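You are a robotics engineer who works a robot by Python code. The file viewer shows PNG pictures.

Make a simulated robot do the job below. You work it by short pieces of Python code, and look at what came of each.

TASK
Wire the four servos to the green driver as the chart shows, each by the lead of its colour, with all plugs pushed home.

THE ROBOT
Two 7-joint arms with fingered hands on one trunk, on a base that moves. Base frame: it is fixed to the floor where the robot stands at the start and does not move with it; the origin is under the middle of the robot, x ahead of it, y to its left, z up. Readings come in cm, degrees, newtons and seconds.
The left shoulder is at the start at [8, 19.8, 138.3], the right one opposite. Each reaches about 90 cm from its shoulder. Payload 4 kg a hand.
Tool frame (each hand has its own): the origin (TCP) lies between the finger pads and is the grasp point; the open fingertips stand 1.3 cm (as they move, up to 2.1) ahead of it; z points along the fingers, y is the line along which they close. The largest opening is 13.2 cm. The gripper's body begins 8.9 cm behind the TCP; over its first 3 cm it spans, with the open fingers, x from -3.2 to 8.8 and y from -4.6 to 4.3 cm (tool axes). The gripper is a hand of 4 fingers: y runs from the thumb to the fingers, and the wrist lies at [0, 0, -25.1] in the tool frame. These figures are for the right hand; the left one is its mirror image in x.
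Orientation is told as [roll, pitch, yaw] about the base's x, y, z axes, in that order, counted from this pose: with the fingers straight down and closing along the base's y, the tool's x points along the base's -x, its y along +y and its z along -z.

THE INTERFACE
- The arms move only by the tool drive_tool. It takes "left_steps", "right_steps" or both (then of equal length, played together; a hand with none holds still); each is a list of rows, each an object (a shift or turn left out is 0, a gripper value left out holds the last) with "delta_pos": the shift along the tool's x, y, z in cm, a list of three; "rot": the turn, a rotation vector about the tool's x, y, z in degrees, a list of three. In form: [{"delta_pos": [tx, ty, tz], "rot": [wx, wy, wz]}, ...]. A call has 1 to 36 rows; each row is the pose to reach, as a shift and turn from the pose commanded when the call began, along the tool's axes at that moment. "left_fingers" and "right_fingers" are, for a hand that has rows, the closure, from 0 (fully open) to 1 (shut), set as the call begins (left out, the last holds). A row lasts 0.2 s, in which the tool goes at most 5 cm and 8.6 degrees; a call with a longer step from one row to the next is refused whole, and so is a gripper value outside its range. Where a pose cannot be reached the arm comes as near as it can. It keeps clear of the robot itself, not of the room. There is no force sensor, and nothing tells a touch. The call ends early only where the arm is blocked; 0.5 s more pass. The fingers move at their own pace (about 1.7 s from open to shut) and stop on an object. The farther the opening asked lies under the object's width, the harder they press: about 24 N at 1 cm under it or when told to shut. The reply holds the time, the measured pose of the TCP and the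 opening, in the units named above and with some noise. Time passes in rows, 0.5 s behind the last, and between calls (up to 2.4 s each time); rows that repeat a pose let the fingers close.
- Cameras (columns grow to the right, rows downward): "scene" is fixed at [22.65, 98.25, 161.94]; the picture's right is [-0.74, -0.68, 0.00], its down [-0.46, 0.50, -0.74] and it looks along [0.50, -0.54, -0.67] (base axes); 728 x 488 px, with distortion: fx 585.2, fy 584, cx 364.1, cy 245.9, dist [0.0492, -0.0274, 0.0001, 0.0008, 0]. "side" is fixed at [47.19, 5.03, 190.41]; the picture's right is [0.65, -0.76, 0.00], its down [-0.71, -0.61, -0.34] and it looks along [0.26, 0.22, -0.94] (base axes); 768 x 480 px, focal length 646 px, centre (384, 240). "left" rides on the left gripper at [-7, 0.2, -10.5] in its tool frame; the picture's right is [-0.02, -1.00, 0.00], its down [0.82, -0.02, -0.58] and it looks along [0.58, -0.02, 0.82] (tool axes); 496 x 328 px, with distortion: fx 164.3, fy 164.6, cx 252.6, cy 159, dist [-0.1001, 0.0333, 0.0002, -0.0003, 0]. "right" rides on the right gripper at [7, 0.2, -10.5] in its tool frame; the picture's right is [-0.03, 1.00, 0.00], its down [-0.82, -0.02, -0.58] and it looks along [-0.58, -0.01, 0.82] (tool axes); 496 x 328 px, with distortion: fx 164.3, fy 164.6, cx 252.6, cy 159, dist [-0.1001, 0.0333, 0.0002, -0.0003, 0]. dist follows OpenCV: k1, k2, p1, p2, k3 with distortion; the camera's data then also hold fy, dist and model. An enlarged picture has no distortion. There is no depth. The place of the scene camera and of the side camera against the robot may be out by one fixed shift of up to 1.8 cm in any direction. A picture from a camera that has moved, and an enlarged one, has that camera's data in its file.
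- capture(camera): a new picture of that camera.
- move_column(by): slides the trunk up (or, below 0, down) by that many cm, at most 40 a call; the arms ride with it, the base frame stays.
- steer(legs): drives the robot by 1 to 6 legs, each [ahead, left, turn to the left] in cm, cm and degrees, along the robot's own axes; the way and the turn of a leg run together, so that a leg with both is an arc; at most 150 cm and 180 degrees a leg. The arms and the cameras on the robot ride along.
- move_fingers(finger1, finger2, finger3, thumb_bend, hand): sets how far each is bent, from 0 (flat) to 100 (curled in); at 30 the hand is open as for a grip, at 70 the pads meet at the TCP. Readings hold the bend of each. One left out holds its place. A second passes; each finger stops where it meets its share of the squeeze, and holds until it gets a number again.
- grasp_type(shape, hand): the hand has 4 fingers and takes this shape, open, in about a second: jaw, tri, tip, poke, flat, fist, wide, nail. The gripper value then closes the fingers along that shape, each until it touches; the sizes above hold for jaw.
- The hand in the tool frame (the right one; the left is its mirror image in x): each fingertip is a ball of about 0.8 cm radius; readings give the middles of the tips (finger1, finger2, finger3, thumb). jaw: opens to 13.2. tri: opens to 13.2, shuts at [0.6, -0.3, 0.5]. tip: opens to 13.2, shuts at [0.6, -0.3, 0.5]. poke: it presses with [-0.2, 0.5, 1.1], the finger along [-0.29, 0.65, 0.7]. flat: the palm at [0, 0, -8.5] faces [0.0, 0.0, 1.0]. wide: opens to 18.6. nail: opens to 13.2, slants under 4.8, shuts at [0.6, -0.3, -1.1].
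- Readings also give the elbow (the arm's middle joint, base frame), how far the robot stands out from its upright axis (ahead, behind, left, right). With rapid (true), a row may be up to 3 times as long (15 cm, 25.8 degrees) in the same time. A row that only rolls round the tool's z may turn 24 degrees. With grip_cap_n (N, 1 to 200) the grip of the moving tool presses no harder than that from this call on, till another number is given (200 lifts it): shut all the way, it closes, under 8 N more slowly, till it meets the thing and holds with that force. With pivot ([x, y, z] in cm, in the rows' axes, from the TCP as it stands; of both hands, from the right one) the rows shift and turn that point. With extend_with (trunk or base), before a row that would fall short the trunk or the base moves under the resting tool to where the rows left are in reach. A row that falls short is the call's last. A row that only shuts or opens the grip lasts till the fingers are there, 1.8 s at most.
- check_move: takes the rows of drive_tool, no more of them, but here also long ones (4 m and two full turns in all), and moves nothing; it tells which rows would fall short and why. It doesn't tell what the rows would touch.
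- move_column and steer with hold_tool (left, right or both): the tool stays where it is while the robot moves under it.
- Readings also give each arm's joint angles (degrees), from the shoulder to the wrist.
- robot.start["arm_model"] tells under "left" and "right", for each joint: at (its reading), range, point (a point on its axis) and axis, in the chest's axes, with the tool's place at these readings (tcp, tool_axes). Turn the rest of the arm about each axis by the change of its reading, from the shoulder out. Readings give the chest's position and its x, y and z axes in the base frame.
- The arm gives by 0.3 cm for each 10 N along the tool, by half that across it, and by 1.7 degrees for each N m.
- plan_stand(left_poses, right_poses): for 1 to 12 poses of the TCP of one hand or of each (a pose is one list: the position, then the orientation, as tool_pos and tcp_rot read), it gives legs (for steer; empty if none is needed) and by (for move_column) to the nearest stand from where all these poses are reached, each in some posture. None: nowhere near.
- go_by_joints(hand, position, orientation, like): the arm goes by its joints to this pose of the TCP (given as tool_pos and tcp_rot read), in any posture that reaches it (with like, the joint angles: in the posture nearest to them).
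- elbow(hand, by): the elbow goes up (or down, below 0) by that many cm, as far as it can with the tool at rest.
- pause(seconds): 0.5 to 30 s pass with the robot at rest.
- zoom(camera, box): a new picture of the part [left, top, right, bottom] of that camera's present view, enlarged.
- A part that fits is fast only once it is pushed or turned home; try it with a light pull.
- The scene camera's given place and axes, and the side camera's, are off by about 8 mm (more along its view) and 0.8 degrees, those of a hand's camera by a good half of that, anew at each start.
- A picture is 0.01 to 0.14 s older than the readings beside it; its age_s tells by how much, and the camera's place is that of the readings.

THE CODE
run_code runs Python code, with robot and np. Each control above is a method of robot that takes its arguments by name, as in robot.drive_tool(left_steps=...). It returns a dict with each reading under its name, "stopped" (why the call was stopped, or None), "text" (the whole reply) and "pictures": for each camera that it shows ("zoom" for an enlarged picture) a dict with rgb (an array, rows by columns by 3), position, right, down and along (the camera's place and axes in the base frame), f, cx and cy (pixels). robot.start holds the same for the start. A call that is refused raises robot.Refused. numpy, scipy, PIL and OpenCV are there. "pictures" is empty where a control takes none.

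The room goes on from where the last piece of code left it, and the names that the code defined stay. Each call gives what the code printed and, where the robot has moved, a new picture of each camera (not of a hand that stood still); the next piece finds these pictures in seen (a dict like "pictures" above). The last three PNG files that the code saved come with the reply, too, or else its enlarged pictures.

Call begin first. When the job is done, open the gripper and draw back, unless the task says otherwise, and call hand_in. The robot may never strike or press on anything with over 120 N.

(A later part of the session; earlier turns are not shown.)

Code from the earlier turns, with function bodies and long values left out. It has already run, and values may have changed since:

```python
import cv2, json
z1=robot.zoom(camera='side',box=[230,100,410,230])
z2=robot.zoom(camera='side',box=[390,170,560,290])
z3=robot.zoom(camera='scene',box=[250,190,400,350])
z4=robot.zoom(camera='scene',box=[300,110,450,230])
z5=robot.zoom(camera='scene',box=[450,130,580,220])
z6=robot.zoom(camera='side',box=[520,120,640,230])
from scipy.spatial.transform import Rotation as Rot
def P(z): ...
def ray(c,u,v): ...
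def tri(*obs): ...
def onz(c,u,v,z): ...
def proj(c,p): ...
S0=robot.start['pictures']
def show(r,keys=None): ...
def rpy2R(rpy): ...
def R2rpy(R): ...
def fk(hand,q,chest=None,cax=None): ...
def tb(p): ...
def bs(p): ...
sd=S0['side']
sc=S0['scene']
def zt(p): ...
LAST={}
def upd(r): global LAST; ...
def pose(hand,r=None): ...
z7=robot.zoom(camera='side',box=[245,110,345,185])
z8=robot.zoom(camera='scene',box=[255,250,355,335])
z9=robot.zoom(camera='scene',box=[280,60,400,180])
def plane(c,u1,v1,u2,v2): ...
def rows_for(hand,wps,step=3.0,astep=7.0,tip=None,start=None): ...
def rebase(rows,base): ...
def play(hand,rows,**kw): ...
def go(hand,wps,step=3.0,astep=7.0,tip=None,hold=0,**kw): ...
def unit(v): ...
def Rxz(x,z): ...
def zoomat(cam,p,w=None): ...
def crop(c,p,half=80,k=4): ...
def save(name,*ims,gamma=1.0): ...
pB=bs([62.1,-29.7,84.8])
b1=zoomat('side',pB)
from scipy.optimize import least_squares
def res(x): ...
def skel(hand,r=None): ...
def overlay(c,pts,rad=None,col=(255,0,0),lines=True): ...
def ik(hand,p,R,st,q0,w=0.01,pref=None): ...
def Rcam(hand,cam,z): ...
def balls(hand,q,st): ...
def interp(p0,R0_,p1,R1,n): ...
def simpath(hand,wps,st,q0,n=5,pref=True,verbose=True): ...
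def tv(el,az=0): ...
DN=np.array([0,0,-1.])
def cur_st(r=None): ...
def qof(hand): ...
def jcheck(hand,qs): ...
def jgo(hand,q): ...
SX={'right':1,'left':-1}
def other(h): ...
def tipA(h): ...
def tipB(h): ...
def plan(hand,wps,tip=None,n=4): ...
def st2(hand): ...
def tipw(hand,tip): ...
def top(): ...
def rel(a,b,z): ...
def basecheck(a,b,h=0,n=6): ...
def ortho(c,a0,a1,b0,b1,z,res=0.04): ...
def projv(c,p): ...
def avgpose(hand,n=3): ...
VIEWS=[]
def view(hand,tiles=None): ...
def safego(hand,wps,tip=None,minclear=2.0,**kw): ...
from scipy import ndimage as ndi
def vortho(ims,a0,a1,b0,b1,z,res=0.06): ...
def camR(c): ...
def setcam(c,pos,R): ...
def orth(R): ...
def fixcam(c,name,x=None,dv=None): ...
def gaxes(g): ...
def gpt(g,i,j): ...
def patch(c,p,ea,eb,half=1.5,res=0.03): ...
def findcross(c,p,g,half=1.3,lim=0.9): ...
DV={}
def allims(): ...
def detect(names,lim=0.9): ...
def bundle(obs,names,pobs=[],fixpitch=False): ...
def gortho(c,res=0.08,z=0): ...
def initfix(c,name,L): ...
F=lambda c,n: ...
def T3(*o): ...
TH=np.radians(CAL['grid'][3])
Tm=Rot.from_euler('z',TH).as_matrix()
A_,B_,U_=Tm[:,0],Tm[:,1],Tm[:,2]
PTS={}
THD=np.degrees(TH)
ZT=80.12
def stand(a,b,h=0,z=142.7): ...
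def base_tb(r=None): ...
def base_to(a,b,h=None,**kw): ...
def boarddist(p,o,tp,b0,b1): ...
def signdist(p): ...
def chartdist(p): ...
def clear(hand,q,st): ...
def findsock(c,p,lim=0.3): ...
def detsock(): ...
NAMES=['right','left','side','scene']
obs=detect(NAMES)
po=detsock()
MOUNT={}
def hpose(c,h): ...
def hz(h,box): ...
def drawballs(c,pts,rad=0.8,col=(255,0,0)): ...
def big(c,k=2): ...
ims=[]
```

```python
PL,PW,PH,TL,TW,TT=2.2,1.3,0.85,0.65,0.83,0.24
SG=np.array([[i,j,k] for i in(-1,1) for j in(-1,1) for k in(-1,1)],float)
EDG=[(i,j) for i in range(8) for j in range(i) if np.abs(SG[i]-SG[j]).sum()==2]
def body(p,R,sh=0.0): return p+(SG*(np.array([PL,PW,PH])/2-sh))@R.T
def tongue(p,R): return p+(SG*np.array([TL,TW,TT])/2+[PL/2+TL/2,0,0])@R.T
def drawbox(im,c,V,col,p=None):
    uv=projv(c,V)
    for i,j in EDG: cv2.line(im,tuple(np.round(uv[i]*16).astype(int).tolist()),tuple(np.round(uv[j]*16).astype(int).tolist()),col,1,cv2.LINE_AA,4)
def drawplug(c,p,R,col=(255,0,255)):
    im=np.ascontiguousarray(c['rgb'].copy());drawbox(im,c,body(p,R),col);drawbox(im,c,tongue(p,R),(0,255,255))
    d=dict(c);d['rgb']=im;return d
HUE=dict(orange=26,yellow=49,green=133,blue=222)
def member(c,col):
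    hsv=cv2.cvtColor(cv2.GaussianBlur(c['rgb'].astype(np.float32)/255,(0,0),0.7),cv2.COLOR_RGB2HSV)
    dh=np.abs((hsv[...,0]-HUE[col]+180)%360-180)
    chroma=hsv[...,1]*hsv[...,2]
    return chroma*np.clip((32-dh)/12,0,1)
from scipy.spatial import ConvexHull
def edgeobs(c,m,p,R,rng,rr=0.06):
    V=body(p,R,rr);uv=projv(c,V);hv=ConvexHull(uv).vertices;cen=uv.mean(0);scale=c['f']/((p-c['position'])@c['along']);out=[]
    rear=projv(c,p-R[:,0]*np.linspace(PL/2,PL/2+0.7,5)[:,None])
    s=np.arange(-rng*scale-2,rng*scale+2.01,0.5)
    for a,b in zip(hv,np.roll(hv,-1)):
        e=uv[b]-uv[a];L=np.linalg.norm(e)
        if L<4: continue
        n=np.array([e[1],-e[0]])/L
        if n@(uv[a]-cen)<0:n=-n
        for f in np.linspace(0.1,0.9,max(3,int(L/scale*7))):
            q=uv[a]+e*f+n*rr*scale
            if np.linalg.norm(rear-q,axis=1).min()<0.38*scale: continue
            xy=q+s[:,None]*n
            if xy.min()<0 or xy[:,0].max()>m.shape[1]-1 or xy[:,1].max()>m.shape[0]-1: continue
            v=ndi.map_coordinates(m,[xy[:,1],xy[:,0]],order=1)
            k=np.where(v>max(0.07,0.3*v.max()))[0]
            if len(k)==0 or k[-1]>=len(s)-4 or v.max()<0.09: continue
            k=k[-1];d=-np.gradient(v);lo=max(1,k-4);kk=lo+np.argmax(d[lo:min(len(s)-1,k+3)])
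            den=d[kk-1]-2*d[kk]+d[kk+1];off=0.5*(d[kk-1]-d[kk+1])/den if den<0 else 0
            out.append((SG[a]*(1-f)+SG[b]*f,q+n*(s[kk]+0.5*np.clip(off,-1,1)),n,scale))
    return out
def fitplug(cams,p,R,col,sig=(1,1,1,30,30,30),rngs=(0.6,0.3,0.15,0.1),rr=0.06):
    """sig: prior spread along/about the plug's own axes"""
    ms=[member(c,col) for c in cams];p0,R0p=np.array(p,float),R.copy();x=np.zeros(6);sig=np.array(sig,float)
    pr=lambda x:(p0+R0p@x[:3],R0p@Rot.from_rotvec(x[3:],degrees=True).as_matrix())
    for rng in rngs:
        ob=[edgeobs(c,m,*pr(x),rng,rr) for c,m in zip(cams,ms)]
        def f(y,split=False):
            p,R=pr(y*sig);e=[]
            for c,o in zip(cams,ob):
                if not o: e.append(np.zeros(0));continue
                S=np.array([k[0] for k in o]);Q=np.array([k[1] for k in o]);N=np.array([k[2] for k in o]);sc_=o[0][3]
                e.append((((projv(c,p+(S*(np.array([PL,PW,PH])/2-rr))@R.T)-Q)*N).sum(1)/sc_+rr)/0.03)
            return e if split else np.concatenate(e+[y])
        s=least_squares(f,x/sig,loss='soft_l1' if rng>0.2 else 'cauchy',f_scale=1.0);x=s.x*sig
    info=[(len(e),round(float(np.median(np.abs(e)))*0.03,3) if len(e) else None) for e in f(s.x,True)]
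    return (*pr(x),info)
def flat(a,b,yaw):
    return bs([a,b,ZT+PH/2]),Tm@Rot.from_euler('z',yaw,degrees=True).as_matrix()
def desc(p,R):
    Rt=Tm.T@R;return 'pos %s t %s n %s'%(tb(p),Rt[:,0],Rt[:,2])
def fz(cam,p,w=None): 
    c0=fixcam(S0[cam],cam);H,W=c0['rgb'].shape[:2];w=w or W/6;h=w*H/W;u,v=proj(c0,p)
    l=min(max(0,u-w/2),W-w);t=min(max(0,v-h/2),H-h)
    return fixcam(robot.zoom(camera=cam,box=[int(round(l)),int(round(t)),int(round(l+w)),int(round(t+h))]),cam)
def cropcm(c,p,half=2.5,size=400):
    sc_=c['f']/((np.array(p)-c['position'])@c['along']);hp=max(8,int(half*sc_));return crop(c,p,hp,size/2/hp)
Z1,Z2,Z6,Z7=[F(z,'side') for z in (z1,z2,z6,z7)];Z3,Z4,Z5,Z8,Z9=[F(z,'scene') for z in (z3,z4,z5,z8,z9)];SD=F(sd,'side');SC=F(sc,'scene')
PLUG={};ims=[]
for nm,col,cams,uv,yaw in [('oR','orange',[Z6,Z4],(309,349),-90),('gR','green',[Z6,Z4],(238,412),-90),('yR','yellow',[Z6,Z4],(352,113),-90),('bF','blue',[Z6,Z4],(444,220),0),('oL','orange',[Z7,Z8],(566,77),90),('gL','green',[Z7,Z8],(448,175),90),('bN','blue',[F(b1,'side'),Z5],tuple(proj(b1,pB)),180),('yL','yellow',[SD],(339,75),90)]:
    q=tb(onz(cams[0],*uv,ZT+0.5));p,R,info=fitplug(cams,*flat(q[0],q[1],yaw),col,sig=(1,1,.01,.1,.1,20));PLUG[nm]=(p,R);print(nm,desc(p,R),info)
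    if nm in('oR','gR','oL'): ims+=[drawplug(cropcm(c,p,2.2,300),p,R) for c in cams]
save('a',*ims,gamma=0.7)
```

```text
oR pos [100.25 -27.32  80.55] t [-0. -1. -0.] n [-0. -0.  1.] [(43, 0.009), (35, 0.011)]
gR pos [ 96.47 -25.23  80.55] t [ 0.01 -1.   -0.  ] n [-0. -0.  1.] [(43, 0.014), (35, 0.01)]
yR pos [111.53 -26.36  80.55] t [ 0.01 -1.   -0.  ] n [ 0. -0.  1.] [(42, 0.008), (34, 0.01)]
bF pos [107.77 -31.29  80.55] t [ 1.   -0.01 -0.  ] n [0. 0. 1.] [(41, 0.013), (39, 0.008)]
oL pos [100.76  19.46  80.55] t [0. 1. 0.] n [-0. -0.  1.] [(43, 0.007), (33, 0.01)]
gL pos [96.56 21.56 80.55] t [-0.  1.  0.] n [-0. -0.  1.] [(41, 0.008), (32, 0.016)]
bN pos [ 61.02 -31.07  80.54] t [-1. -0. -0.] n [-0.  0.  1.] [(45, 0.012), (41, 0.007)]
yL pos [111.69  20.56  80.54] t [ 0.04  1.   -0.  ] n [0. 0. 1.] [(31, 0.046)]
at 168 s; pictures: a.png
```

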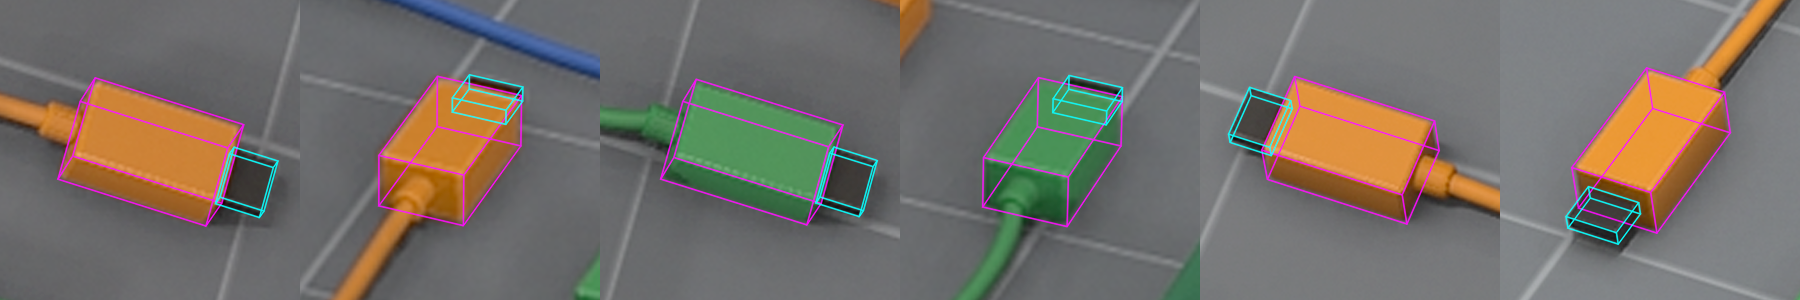

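```python
t_,R_,pts=skel('right');SS=fixcam(seen['side'],'side')
for uv in [(597,205),(590,185),(503,212),(555,173)]:
    o,d=ray(SS,*uv);v=pts[5]-o;print(uv,tb((o+d*(v@d))-pts[5]))
def parkL(): 
    safego('left',[(bs([92,16,103]),Rcam('left',[-1,0,0],DN))])
safego('left',[(bs([89,12,97]),None),(bs([92,18,102]),Rcam('left',[-1,0,0],DN))]);st2('left')
def Rpick(h,Rp,tilt=0):
    t=Rp[:,0].copy();t[2]=0;t=unit(t);z=-U_*np.cos(np.radians(tilt))+t*np.sin(np.radians(tilt))
    return Rxz(-t*SX[h],z)
def nailpt(h): return np.array([SX[h]*1.8,0,-0.23])
p,R=PLUG['oR'];RP=Rpick('right',R,5);tgt=p+0.45*R[:,0];tgt[2]=ZT
print(plan('right',[(tgt+[0,0,12],RP),(tgt,RP)],nailpt('right')))
```

```text
(597, 205) [ 1.75 -4.14  1.72]
(590, 185) [ 3.38 -2.82  2.35]
(503, 212) [-1.12  4.68 -0.75]
(555, 173) [3.73 0.89 1.94]
left tcp [ 91.89  17.93 101.9 ] q [  -2.   -4.   76.   32.   47. -130.  -40.] chest z 142.08 ('sign', (7.8, 'cam'))
   [   0.  -51.   95.   59.   46. -129.  -46.] 0.0 ('right', (11.2, 'knuckle'))
   [  7.  41.  33.   2.  21. -89.  19.] 0.01 ('right', (4.1, 'wrist'))
   [  7.  56. -12.  19.  13. -68.  12.] 2.14 ('right', (4.1, 'wrist'))
[  7.17  56.02 -12.08  18.67  12.98 -67.69  12.43]
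at 171 s; pictures: scene, left, side
```

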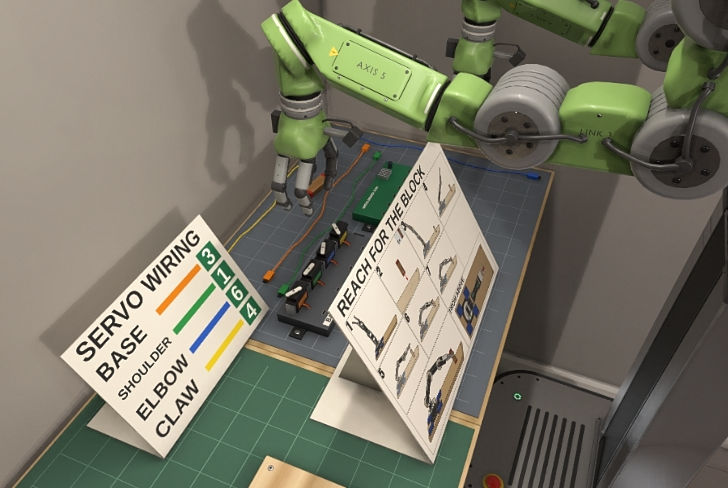

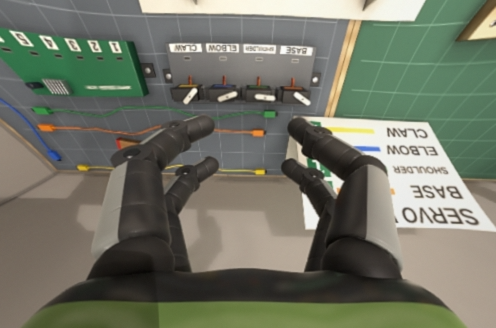

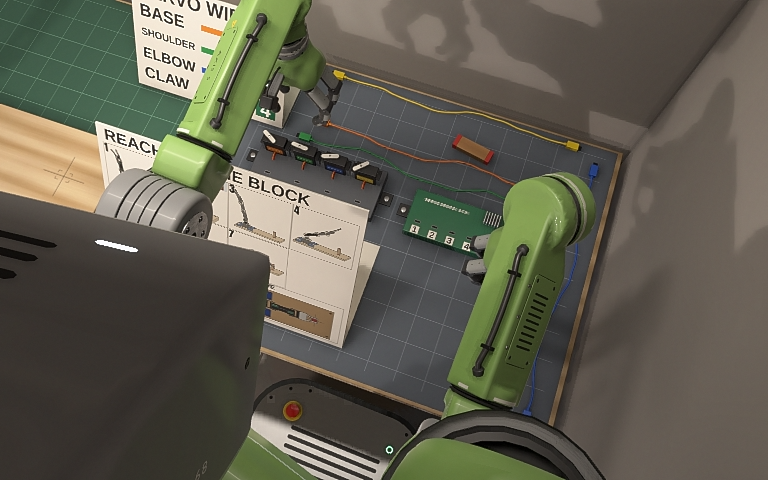

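```python
safego('left',[(bs([86,16,104]),Rcam('left',[0,-1,0],DN))]);st2('left')
if basecheck(43.5,1,-2)>2: base_to(43.5,1)
r=upd(robot.drive_tool(right_steps=[{}],right_fingers=0.82))
safego('right',[(tgt+[0,0,12],RP),(tgt+[0,0,3.5],RP)],tip=nailpt('right'),hold=1);st2('right')
def hplug(h,p,w=100):
    """zoom of hand camera h round the point p"""
    pp,R=pose(h);c0=dict(S0[h]);c0=fixcam(setcam(c0,pp+R@MOUNT[h][0],R@MOUNT[h][1]),h)
    u,v=proj(c0,p);hh=w*328/496;l=min(max(0,u-w/2),496-w);t=min(max(0,v-hh/2),328-hh)
    return hz(h,[round(l),round(t),round(l+w),round(t+hh)])
def inhand(c,p,R):
    hp,HR=c['hp'];return HR.T@(p-hp),HR.T@R
c=hplug('right',p+[0,0,1.5],140);p1,R1,info=fitplug([c],p,R,'orange',sig=(1,1,.01,.1,.1,20));print(desc(p1,R1),info);print(inhand(c,p1,R1))
save('a',drawplug(big(c),p1,R1),gamma=0.8)
```

```text
left tcp [ 85.89  16.02 103.96] q [  -5.  -23.   96.   33.   51. -136.   57.] chest z 140.92 ('sign', (3.6, 'knuckle'))
basecheck [('sign', (3.7, 'knuckle')), ('right', (10.6, 'knuckle'))]
base [43.58  0.97 -1.78]
right tcp [100.29 -29.64  83.43] q [  8.  16.  44.  17.  22. -90.  18.] chest z 140.91 ('right', (3.9, 'wrist'))
pos [100.23 -27.25  80.55] t [-0.01 -1.   -0.  ] n [-0. -0.  1.] [(44, 0.003)]
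(array([2.65, 0.15, 2.74]), array([[-1.  , -0.01, -0.09],
       [-0.01,  1.  , -0.  ],
       [ 0.09,  0.  , -1.  ]]))
at 181 s; pictures: scene, right, left, side, a.png
```

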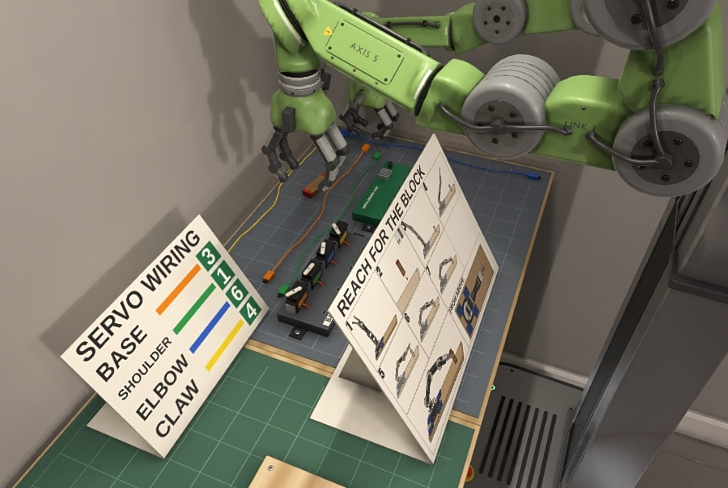

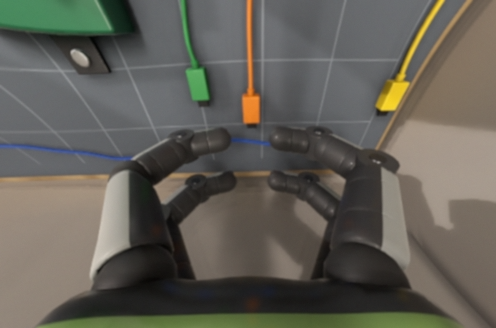

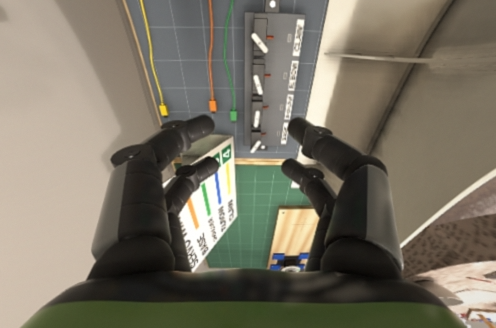

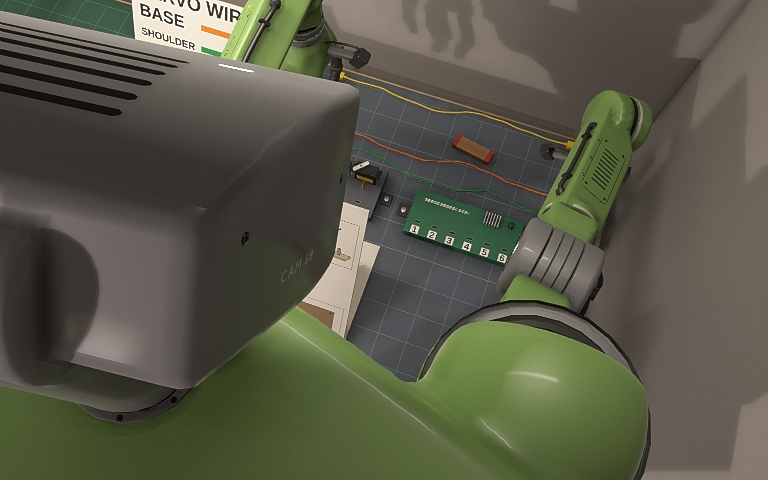

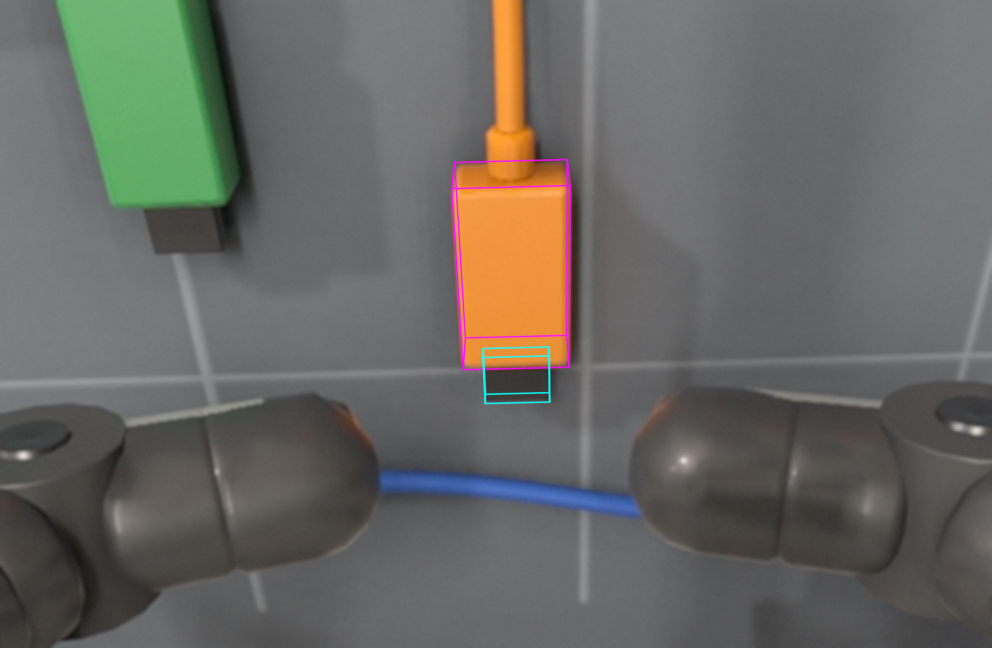

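```python
def nudge(h,d=(0,0,0),rv=(0,0,0),tip=None,step=0.5,astep=4,hold=1,**kw):
    """shift d and turn rv (degrees), both in base axes, about the tool point tip"""
    p,R=pose(h);tp=np.zeros(3) if tip is None else np.array(tip)
    return go(h,[(p+R@tp+np.array(d),Rot.from_rotvec(np.array(rv,float),degrees=True).as_matrix()@R)],step=step,astep=astep,tip=tp,hold=hold,**kw)
def pickerr(h,col,p,R,tilt=0,off=0.45,w=120):
    c=hplug(h,p,w);p1,R1,info=fitplug([c],p,R,col,sig=(1,1,.01,.1,.1,20),rngs=(0.3,0.15,0.1));hp,HR=c['hp']
    tg=p1+off*R1[:,0];tg[2]=ZT;d=tg-(hp+HR@nailpt(h));rv=Rot.from_matrix(Rpick(h,R1,tilt)@HR.T).as_rotvec(degrees=True)
    print('plug',desc(p1,R1),info,'to go',tb(d),'turn',tb(rv),'tcp z',LAST[h+'_tool_pos'][2])
    return d,rv,c,p1,R1
d,rv,c,p1,R1=pickerr('right','orange',p,R,5)
nudge('right',d+[0,0,0.4],rv,nailpt('right'))
d,rv,c,p1,R1=pickerr('right','orange',p,R,5)
print(LAST['right_fingertips'])
save('a',drawplug(big(c),p1,R1),cropcm(fz('scene',p),p,4,650),gamma=0.8)
```

```text
plug pos [100.23 -27.25  80.55] t [-0.01 -1.   -0.  ] n [-0. -0.  1.] [(44, 0.004)] to go [ 0.15  0.14 -3.47] turn [-0.04 -0.02 -0.35] tcp z 83.43
plug pos [100.38 -27.16  80.55] t [-0.01 -1.   -0.  ] n [-0. -0.  1.] [(40, 0.005)] to go [-0.05 -0.16 -0.56] turn [-0.19 -0.01 -0.46] tcp z 80.66
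[[1.75, 1.89, -1.18], [-1.8, 1.91, -1.01], [-1.78, -2.0, -1.13], [1.81, -2.04, -1.06]]
at 183 s; pictures: scene, right, side, a.png
```

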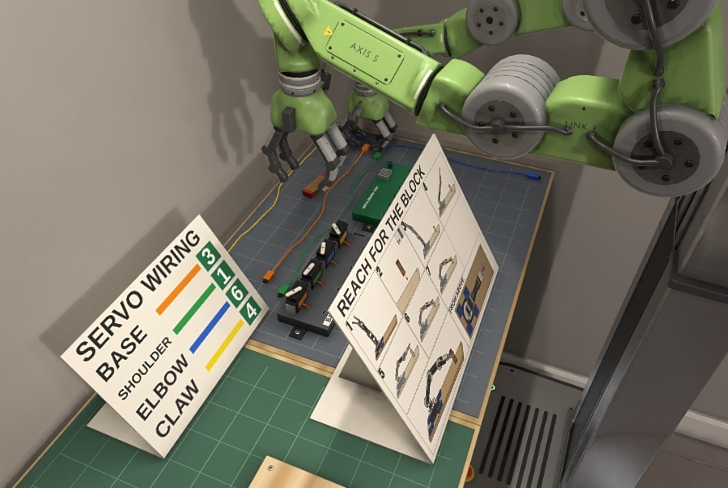

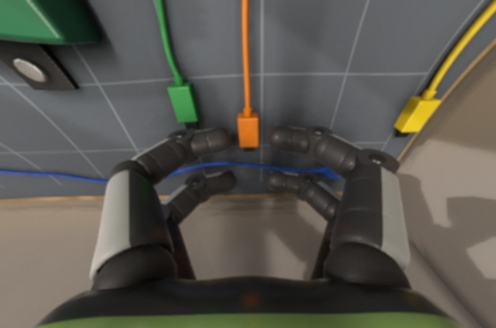

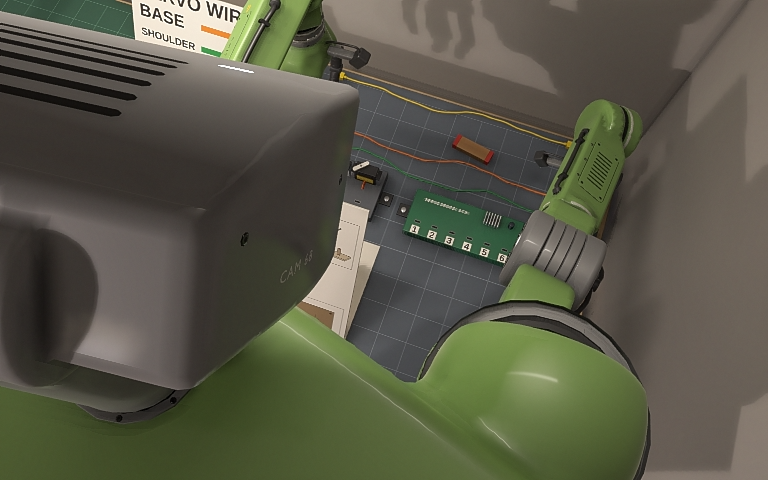

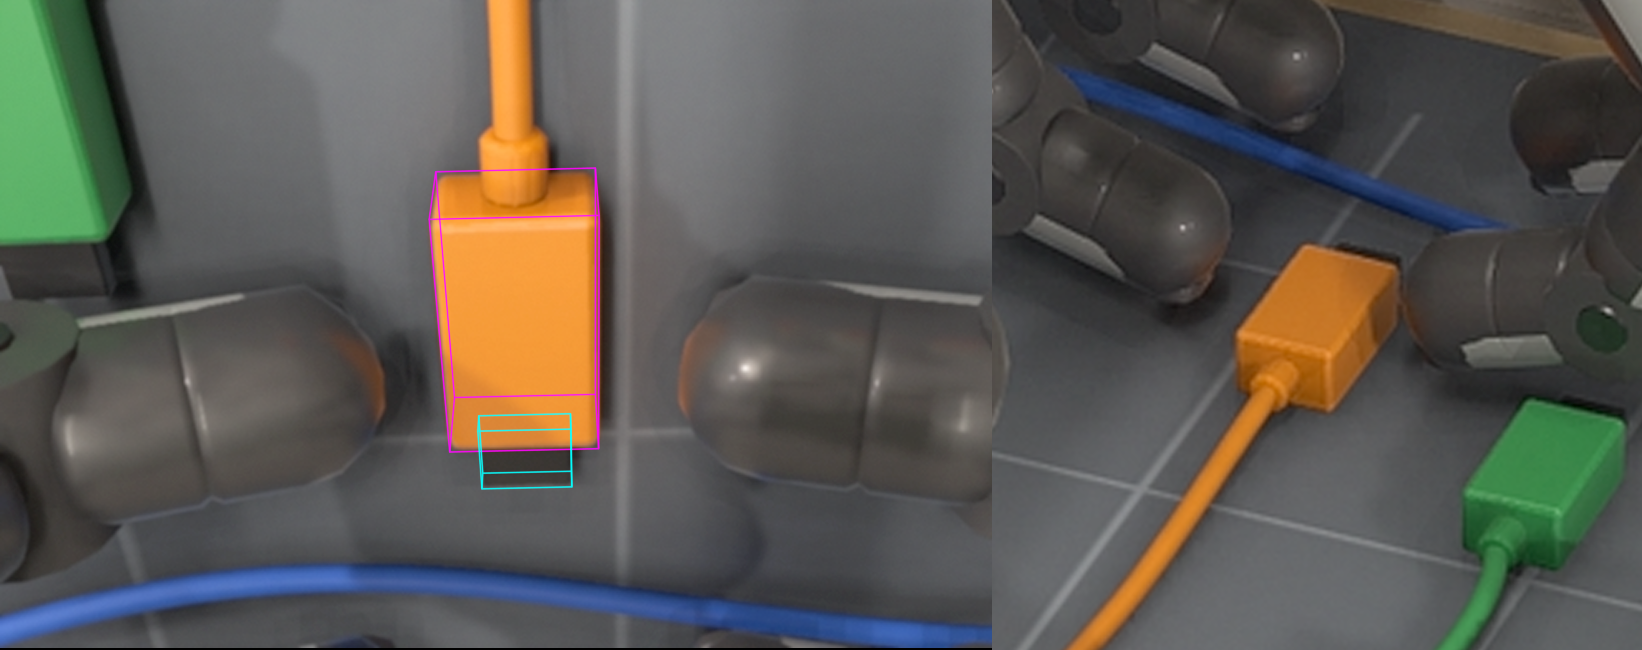

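```python
nudge('right',bs([-0.07,-0.14,-0.7]),(0,0,-0.3),nailpt('right'),step=0.3)
d,rv,c,p1,R1=pickerr('right','orange',p,R,5)
print(LAST['right_fingertips'])
s1=cropcm(fz('scene',p),p,3,500)
r=upd(robot.drive_tool(right_steps=[{}],right_fingers=1.0,grip_cap_n=5))
r=upd(robot.pause(seconds=1.0))
print(r['right_fingertips'],r['right_opening'],r['right_tool_pos'])
c2=hplug('right',p,120)
save('a',big(c,1.5),big(c2,1.5),gamma=0.8)
save('b',s1,cropcm(fz('scene',p),p,3,500),gamma=0.7)
```

```text
plug pos [100.26 -27.15  80.55] t [-0.01 -1.   -0.  ] n [-0. -0.  1.] [(39, 0.002)] to go [-0.   -0.06 -0.02] turn [-0.25 -0.03 -0.03] tcp z 79.89
[[1.75, 1.89, -1.18], [-1.8, 1.91, -1.01], [-1.78, -2.0, -1.13], [1.81, -2.04, -1.06]]
[[1.83, 1.14, -1.21], [-1.81, 0.64, -1.08], [-1.81, -0.58, -1.07], [1.79, -1.33, -1.2]] 0.56 [104.41, 8.36, 79.92]
at 186 s; pictures: scene, right, side, a.png, b.png
```

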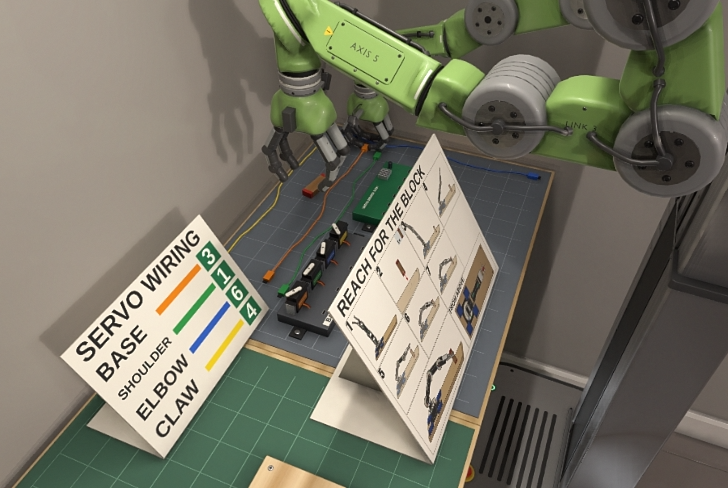

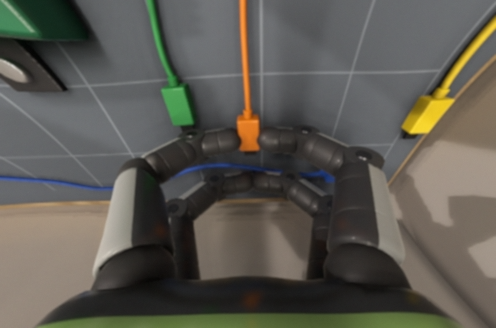

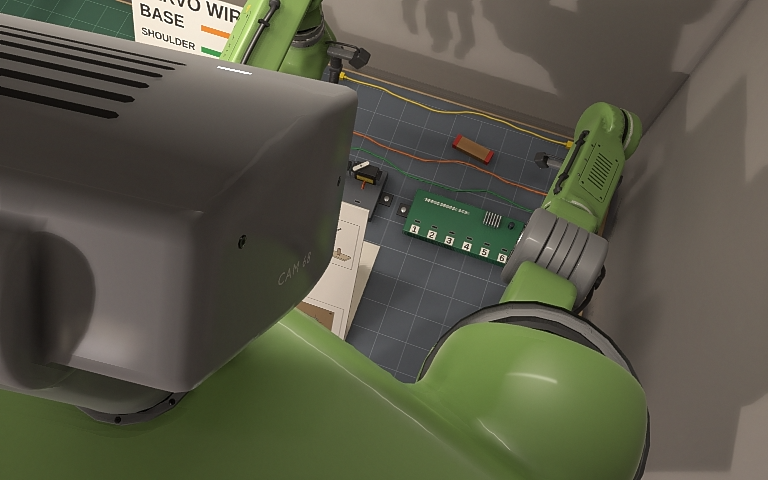

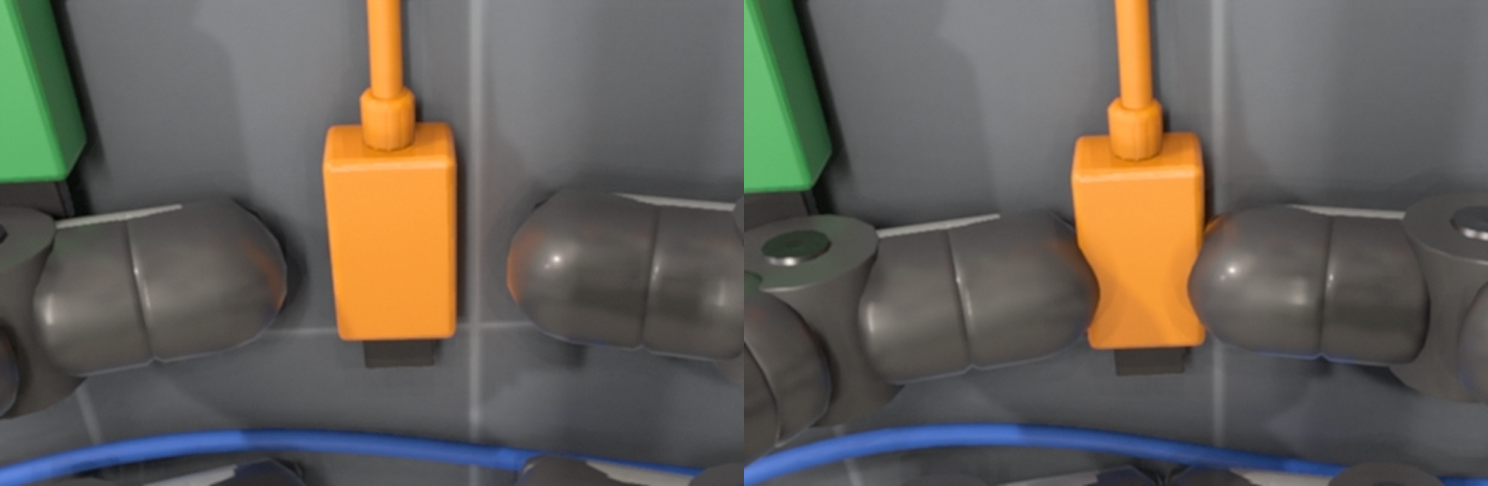

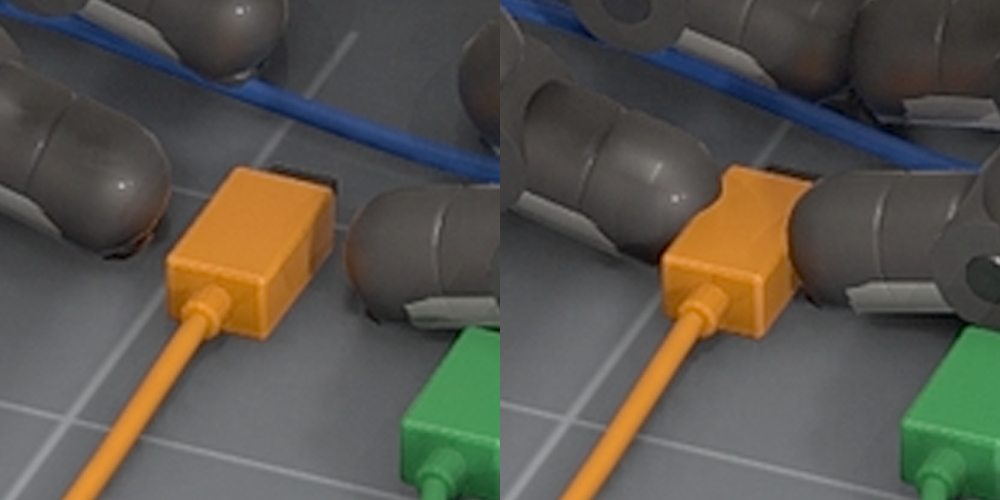

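```python
nudge('right',[0,0,3.0],step=0.6)
print(LAST['right_fingertips'],LAST['right_opening'])
def handfit(h,col,ph,Rh,extra=(),w=110,sig=(.4,.4,.4,10,10,10),rngs=(0.4,0.2,0.1,0.08)):
    pp,HR=pose(h);c=hplug(h,pp+HR@ph,w);hp,HR=c['hp']
    p,R,info=fitplug([c]+list(extra),hp+HR@ph,HR@Rh,col,sig=sig,rngs=rngs)
    ph,Rh=inhand(c,p,R);print(h,'in hand',ph,'t',Rh[:,0],'n',Rh[:,2],info,'| world',desc(p,R))
    return c,p,R,ph,Rh
ph,Rh=inhand(c,p1,R1);print(ph)
pw=tipw('right',ph);s1=fz('scene',pw)
c,p1,R1,phA,RhA=handfit('right','orange',ph,Rh)
save('a',drawplug(big(c,1.5),p1,R1),drawplug(cropcm(s1,pw,3,500),p1,R1),gamma=0.8)
```

```text
[[1.82, 1.21, -1.08], [-1.81, 0.64, -1.08], [-1.81, -0.58, -1.07], [1.78, -1.29, -0.99]] 0.46
[ 2.15 -0.   -0.68]
right in hand [ 2.13 -0.01 -0.57] t [-1.   -0.    0.05] n [-0.05 -0.   -1.  ] [(41, 0.006)] | world pos [100.47 -27.42  83.09] t [-0.01 -1.    0.03] n [-0.    0.03  1.  ]
at 187 s; pictures: scene, right, side, a.png
```

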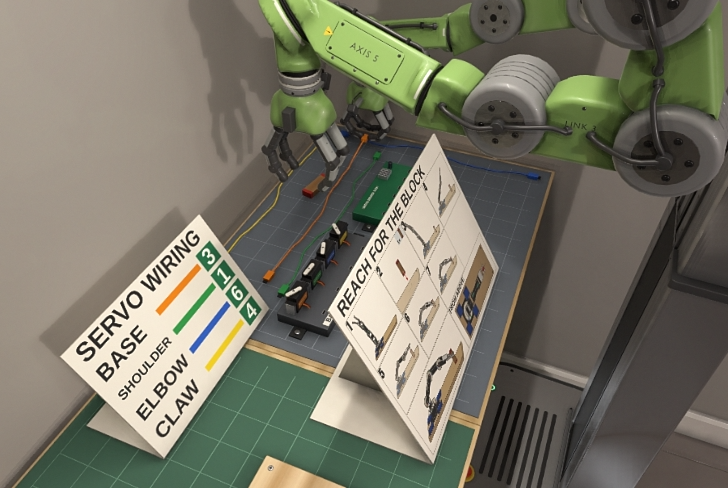

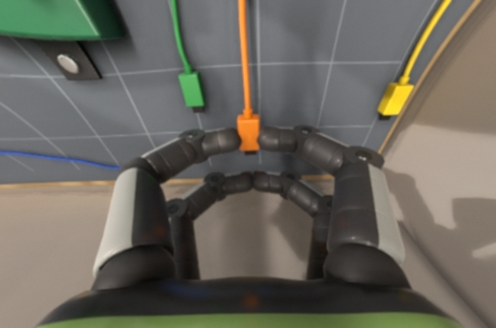

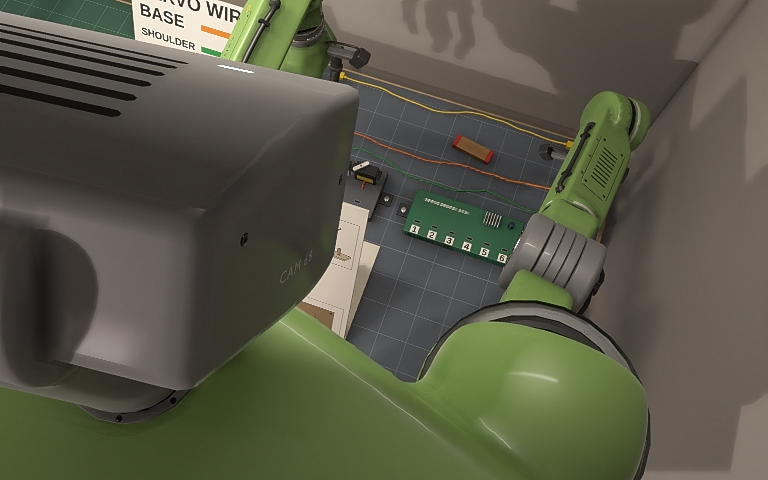

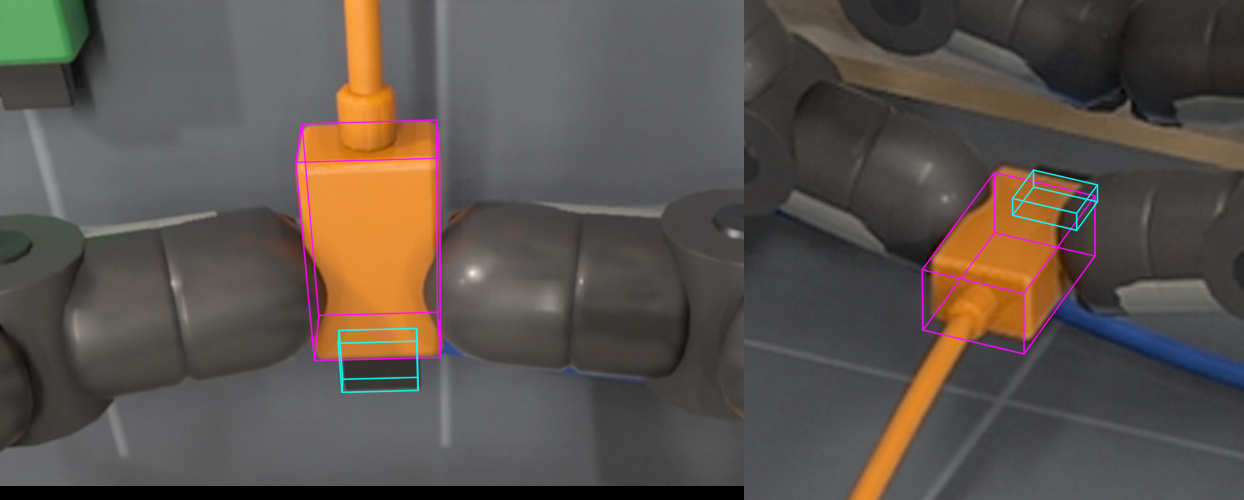

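```python
def prepB(h):
    upd(robot.grasp_type(shape='jaw',hand=h));upd(robot.move_fingers(finger1=92,finger2=58,finger3=58,thumb_bend=45,hand=h));upd(robot.pause(seconds=0.6))
    upd(robot.move_fingers(finger1=92,finger2=58,finger3=58,thumb_bend=45,hand=h));print(LAST[h+'_fingertips'])
t=tv(70,180);G=np.array([94,7,96.])
RA=Rcam('right',-t,[0,1,0]);RB=Rcam('left',[0,0,1],t)
safego('left',[(bs([92,19,104]),Rcam('left',[-1,0,0],tv(85)))]);st2('left')
prepB('left')
phA=np.array([2.14,0,-0.63])
wA=[(bs([99,-23,91]),Rcam('right',[0,1,0],DN)),(bs([96,-14,94]),Rcam('right',[1,.3,0],[0,.2,-1])),(bs([95,-4,96]),Rcam('right',[1,0,.3],[0,1,-.6])),(bs(G),RA)]
plan('right',wA,phA)
plan('left',[(bs(G-5.5*t+[0,10,0]),RB),(bs(G-5.5*t),RB),(bs(G-0.5*t),RB)],tipB('left'))
safego('right',wA[:2],tip=phA,step=2,astep=6);st2('right')
```

```text
left tcp [ 91.97  18.96 103.96] q [  -1.  -28.   83.   59.   55. -141.  -33.] chest z 140.92 ('sign', (8.1, 'cam'))
[[-1.82, -1.68, -1.7], [1.85, 2.91, 0.47], [1.86, -2.88, 0.5], [-1.86, -4.84, 0.4]]
   [  8.  21.  46.   2.  18. -81.  16.] 0.0 ('right', (4.1, 'wrist'))
   [  6.   5.  73.   2.  29. -96.  22.] 0.0 ('right', (4.7, 'wrist'))
   [  -1.  -14.   95.    2.   42. -100.  102.] 0.01 ('right', (7.9, 'wrist'))
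   [   7.   -8.   77.    2.   91. -106.   88.] 0.0 ('right', (6.2, 'wrist'))
   [  -4.   23.   24.    2.  125. -107.   13.] 0.0 ('right', (7.6, 'wrist'))
   [  -1.  -33.   95.   47.   48. -131.  -40.] 0.0 ('sign', (8.0, 'cam'))
   [  -2.   12.   79.    2.   61. -147.  -26.] 0.01 ('back', (6.4, 'wrist'))
   [ -13.   17.   73.    2.   63. -145.  -16.] 0.0 ('back', (6.4, 'wrist'))
   [ -14.   12.   73.    2.   56. -135.  -24.] 0.0 ('back', (6.8, 'wrist'))
right tcp [ 93.65 -14.53  93.17] q [  -1.  -16.   93.    8.   43. -102.  104.] chest z 140.91 ('right', (12.0, 'arm1'))
at 199 s; pictures: scene, right, left, side
```

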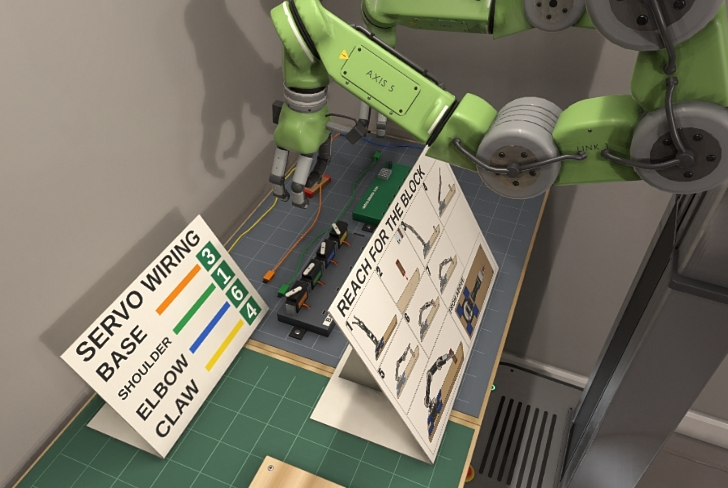

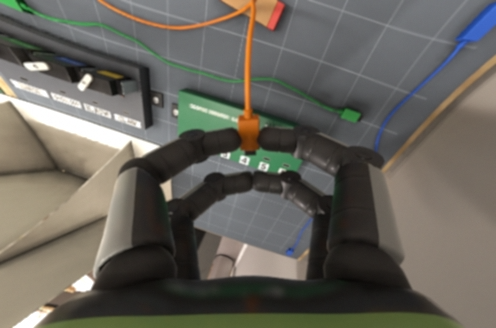

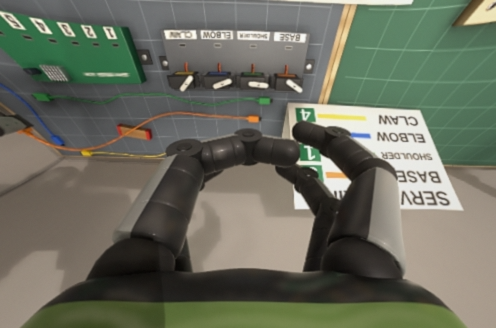

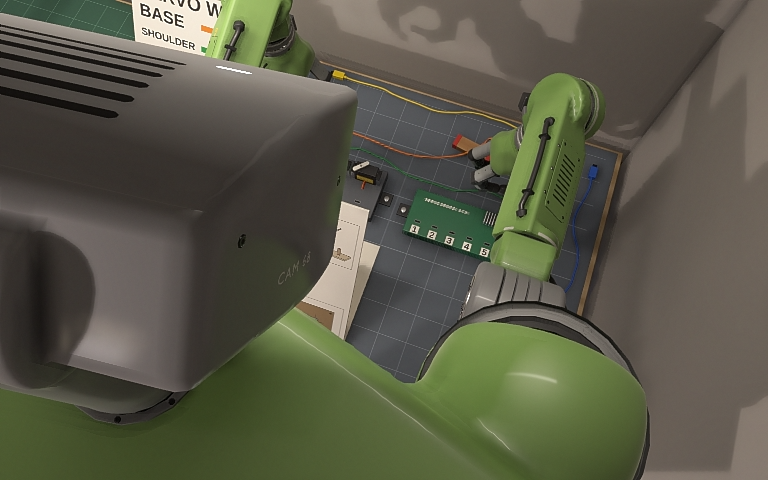

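```python
safego('right',wA[2:],tip=phA,step=2,astep=6,hold=1);st2('right')
pw=tipw('right',phA);s1=fz('scene',pw,200)
c,p1,R1,ph,Rh=handfit('right','orange',phA,RhA)
save('a',drawplug(big(c,1.5),p1,R1),drawplug(s1,p1,R1),gamma=0.8)
```

```text
right tcp [93.41  7.67 93.96] q [  -4.   20.   23.   10.  125. -107.   17.] chest z 140.92 ('right', (11.9, 'arm1'))
right in hand [ 2.18  0.06 -0.66] t [-1.    0.04  0.06] n [-0.06 -0.02 -1.  ] [(29, 0.013)] | world pos [94.18  7.05 95.9 ] t [-0.3   0.06 -0.95] n [-0.04 -1.   -0.04]
at 204 s; pictures: scene, right, side, a.png
```

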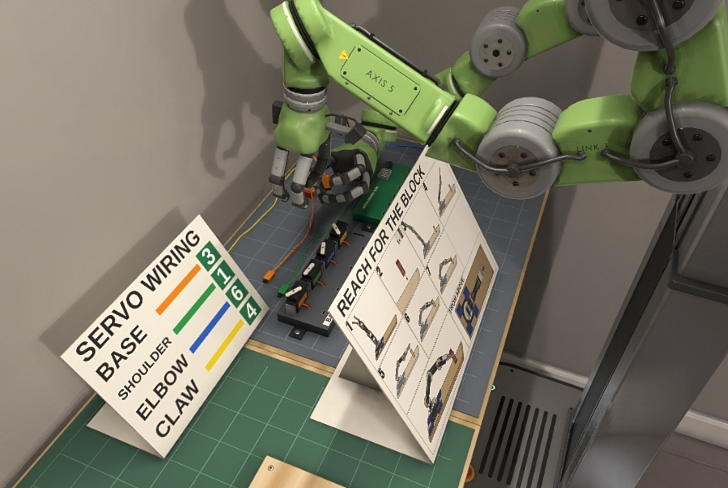

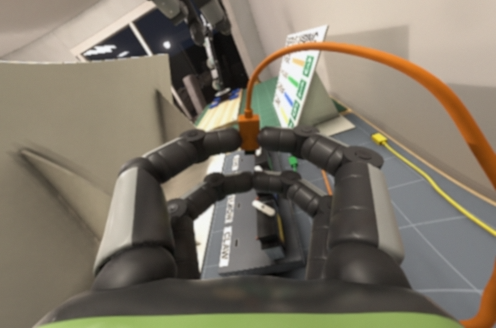

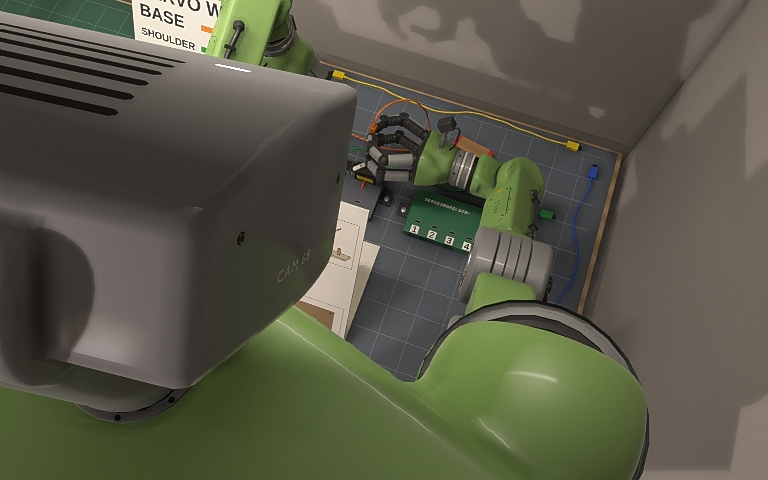

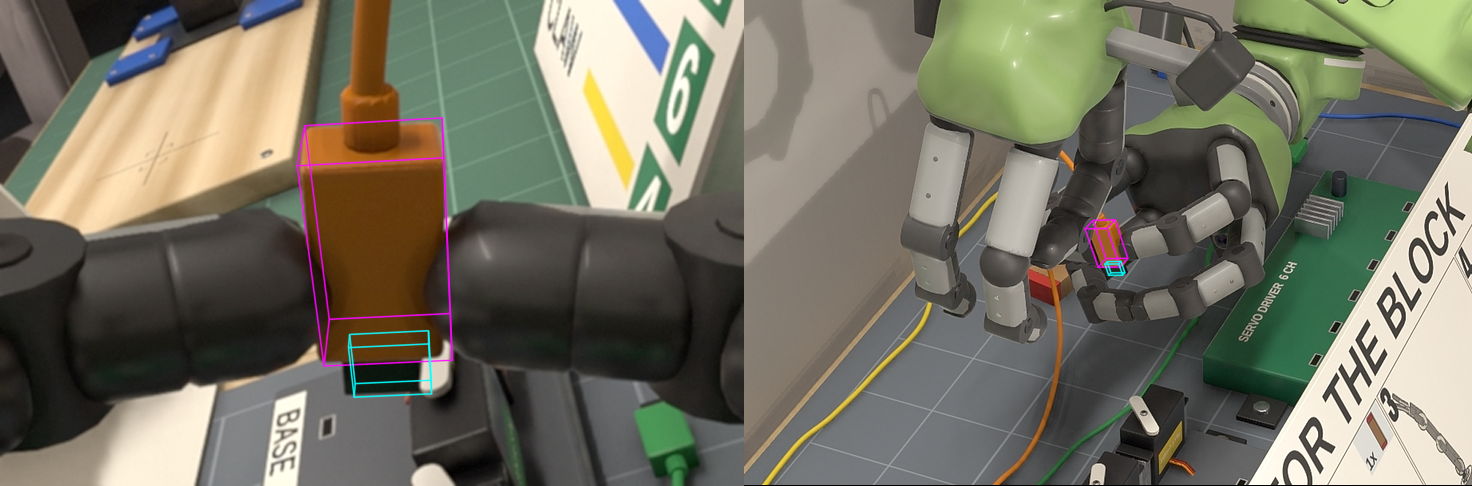

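```python
def member(c,col):
    hsv=cv2.cvtColor(cv2.GaussianBlur(c['rgb'].astype(np.float32)/255,(0,0),0.7),cv2.COLOR_RGB2HSV)
    dh=np.abs((hsv[...,0]-HUE[col]+180)%360-180)
    s0=dict(orange=0.5,yellow=0.45,green=0.3,blue=0.35)[col]
    return hsv[...,1]*hsv[...,2]*np.clip((30-dh)/12,0,1)*np.clip((hsv[...,1]-s0+0.15)/0.3,0,1)
RhA=Rxz([-1,0,0.06],[-0.06,0,-1]);RhA=np.array([unit([-1,0,0.06]),[0,1,0],unit([-0.06,0,-1])]).T
c,p1,R1,ph,Rh=handfit('right','orange',phA,RhA,sig=(.3,.3,.08,4,4,4),rngs=(0.2,0.1,0.08))
def hbest(h):
    """hand pose: mean of the tool reading and the camera's"""
    c=robot.capture(camera=h)['pictures'][h];p1,R1=hpose(c,h);p2,R2=pose(h)
    return (p1+p2)/2,Rot.from_matrix([R1,R2]).mean().as_matrix()
def RBfrom(hB,Rp,camhint):
    t=Rp[:,0];w=Rp[:,1]*np.sign(Rp[:,1]@camhint);return Rxz(w*SX[hB],t)
pa,Ra=hbest('right');Gw=pa+Ra@ph;Rp=Ra@Rh;tw=Rp[:,0];RB=RBfrom('left',Rp,-A_)
print(desc(Gw,Rp))
safego('left',[(Gw-8*tw+10*B_,RB),(Gw-8*tw,RB),(Gw-3.2*tw,RB)],tip=tipB('left'),step=1.5,hold=1);st2('left')
def relB(hB,hA,ph,Rh):
    pa,Ra=hbest(hA);pb,Rb=hbest(hB);G=pa+Ra@ph;Rp=Ra@Rh
    e=Rp.T@(pb+Rb@tipB(hB)-G);print('B tip in plug axes (t,w,n)',e,'B z',Rp.T@Rb[:,2],'B y',Rp.T@Rb[:,1]);return e,G,Rp,Rb
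e,Gw,Rp,Rb=relB('left','right',ph,Rh)
save('a',big(hplug('right',Gw-tw*1.5,170),1.5),cropcm(fz('scene',Gw),Gw,6,490),gamma=0.7)
save('b',big(hplug('left',Gw,170),1.5),cropcm(fz('side',Gw),Gw,6,490),gamma=0.7)
```

```text
right in hand [ 2.12  0.02 -0.55] t [-1.    0.01  0.04] n [-0.04  0.03 -1.  ] [(33, 0.011)] | world pos [94.12  7.15 95.86] t [-0.33  0.03 -0.94] n [ 0.02 -1.   -0.04]
pos [94.13  7.14 95.9 ] t [-0.33  0.03 -0.94] n [ 0.01 -1.   -0.04]
left tcp [ 93.68   6.99 100.16] q [ -15.   13.   70.   10.   62. -146.  -13.] chest z 140.99 ('back', (7.7, 'wrist'))
B tip in plug axes (t,w,n) [-3.38  0.05 -0.09] B z [ 1. -0. -0.] B y [ 0. -0.  1.]
at 208 s; pictures: scene, left, side, a.png, b.png
```

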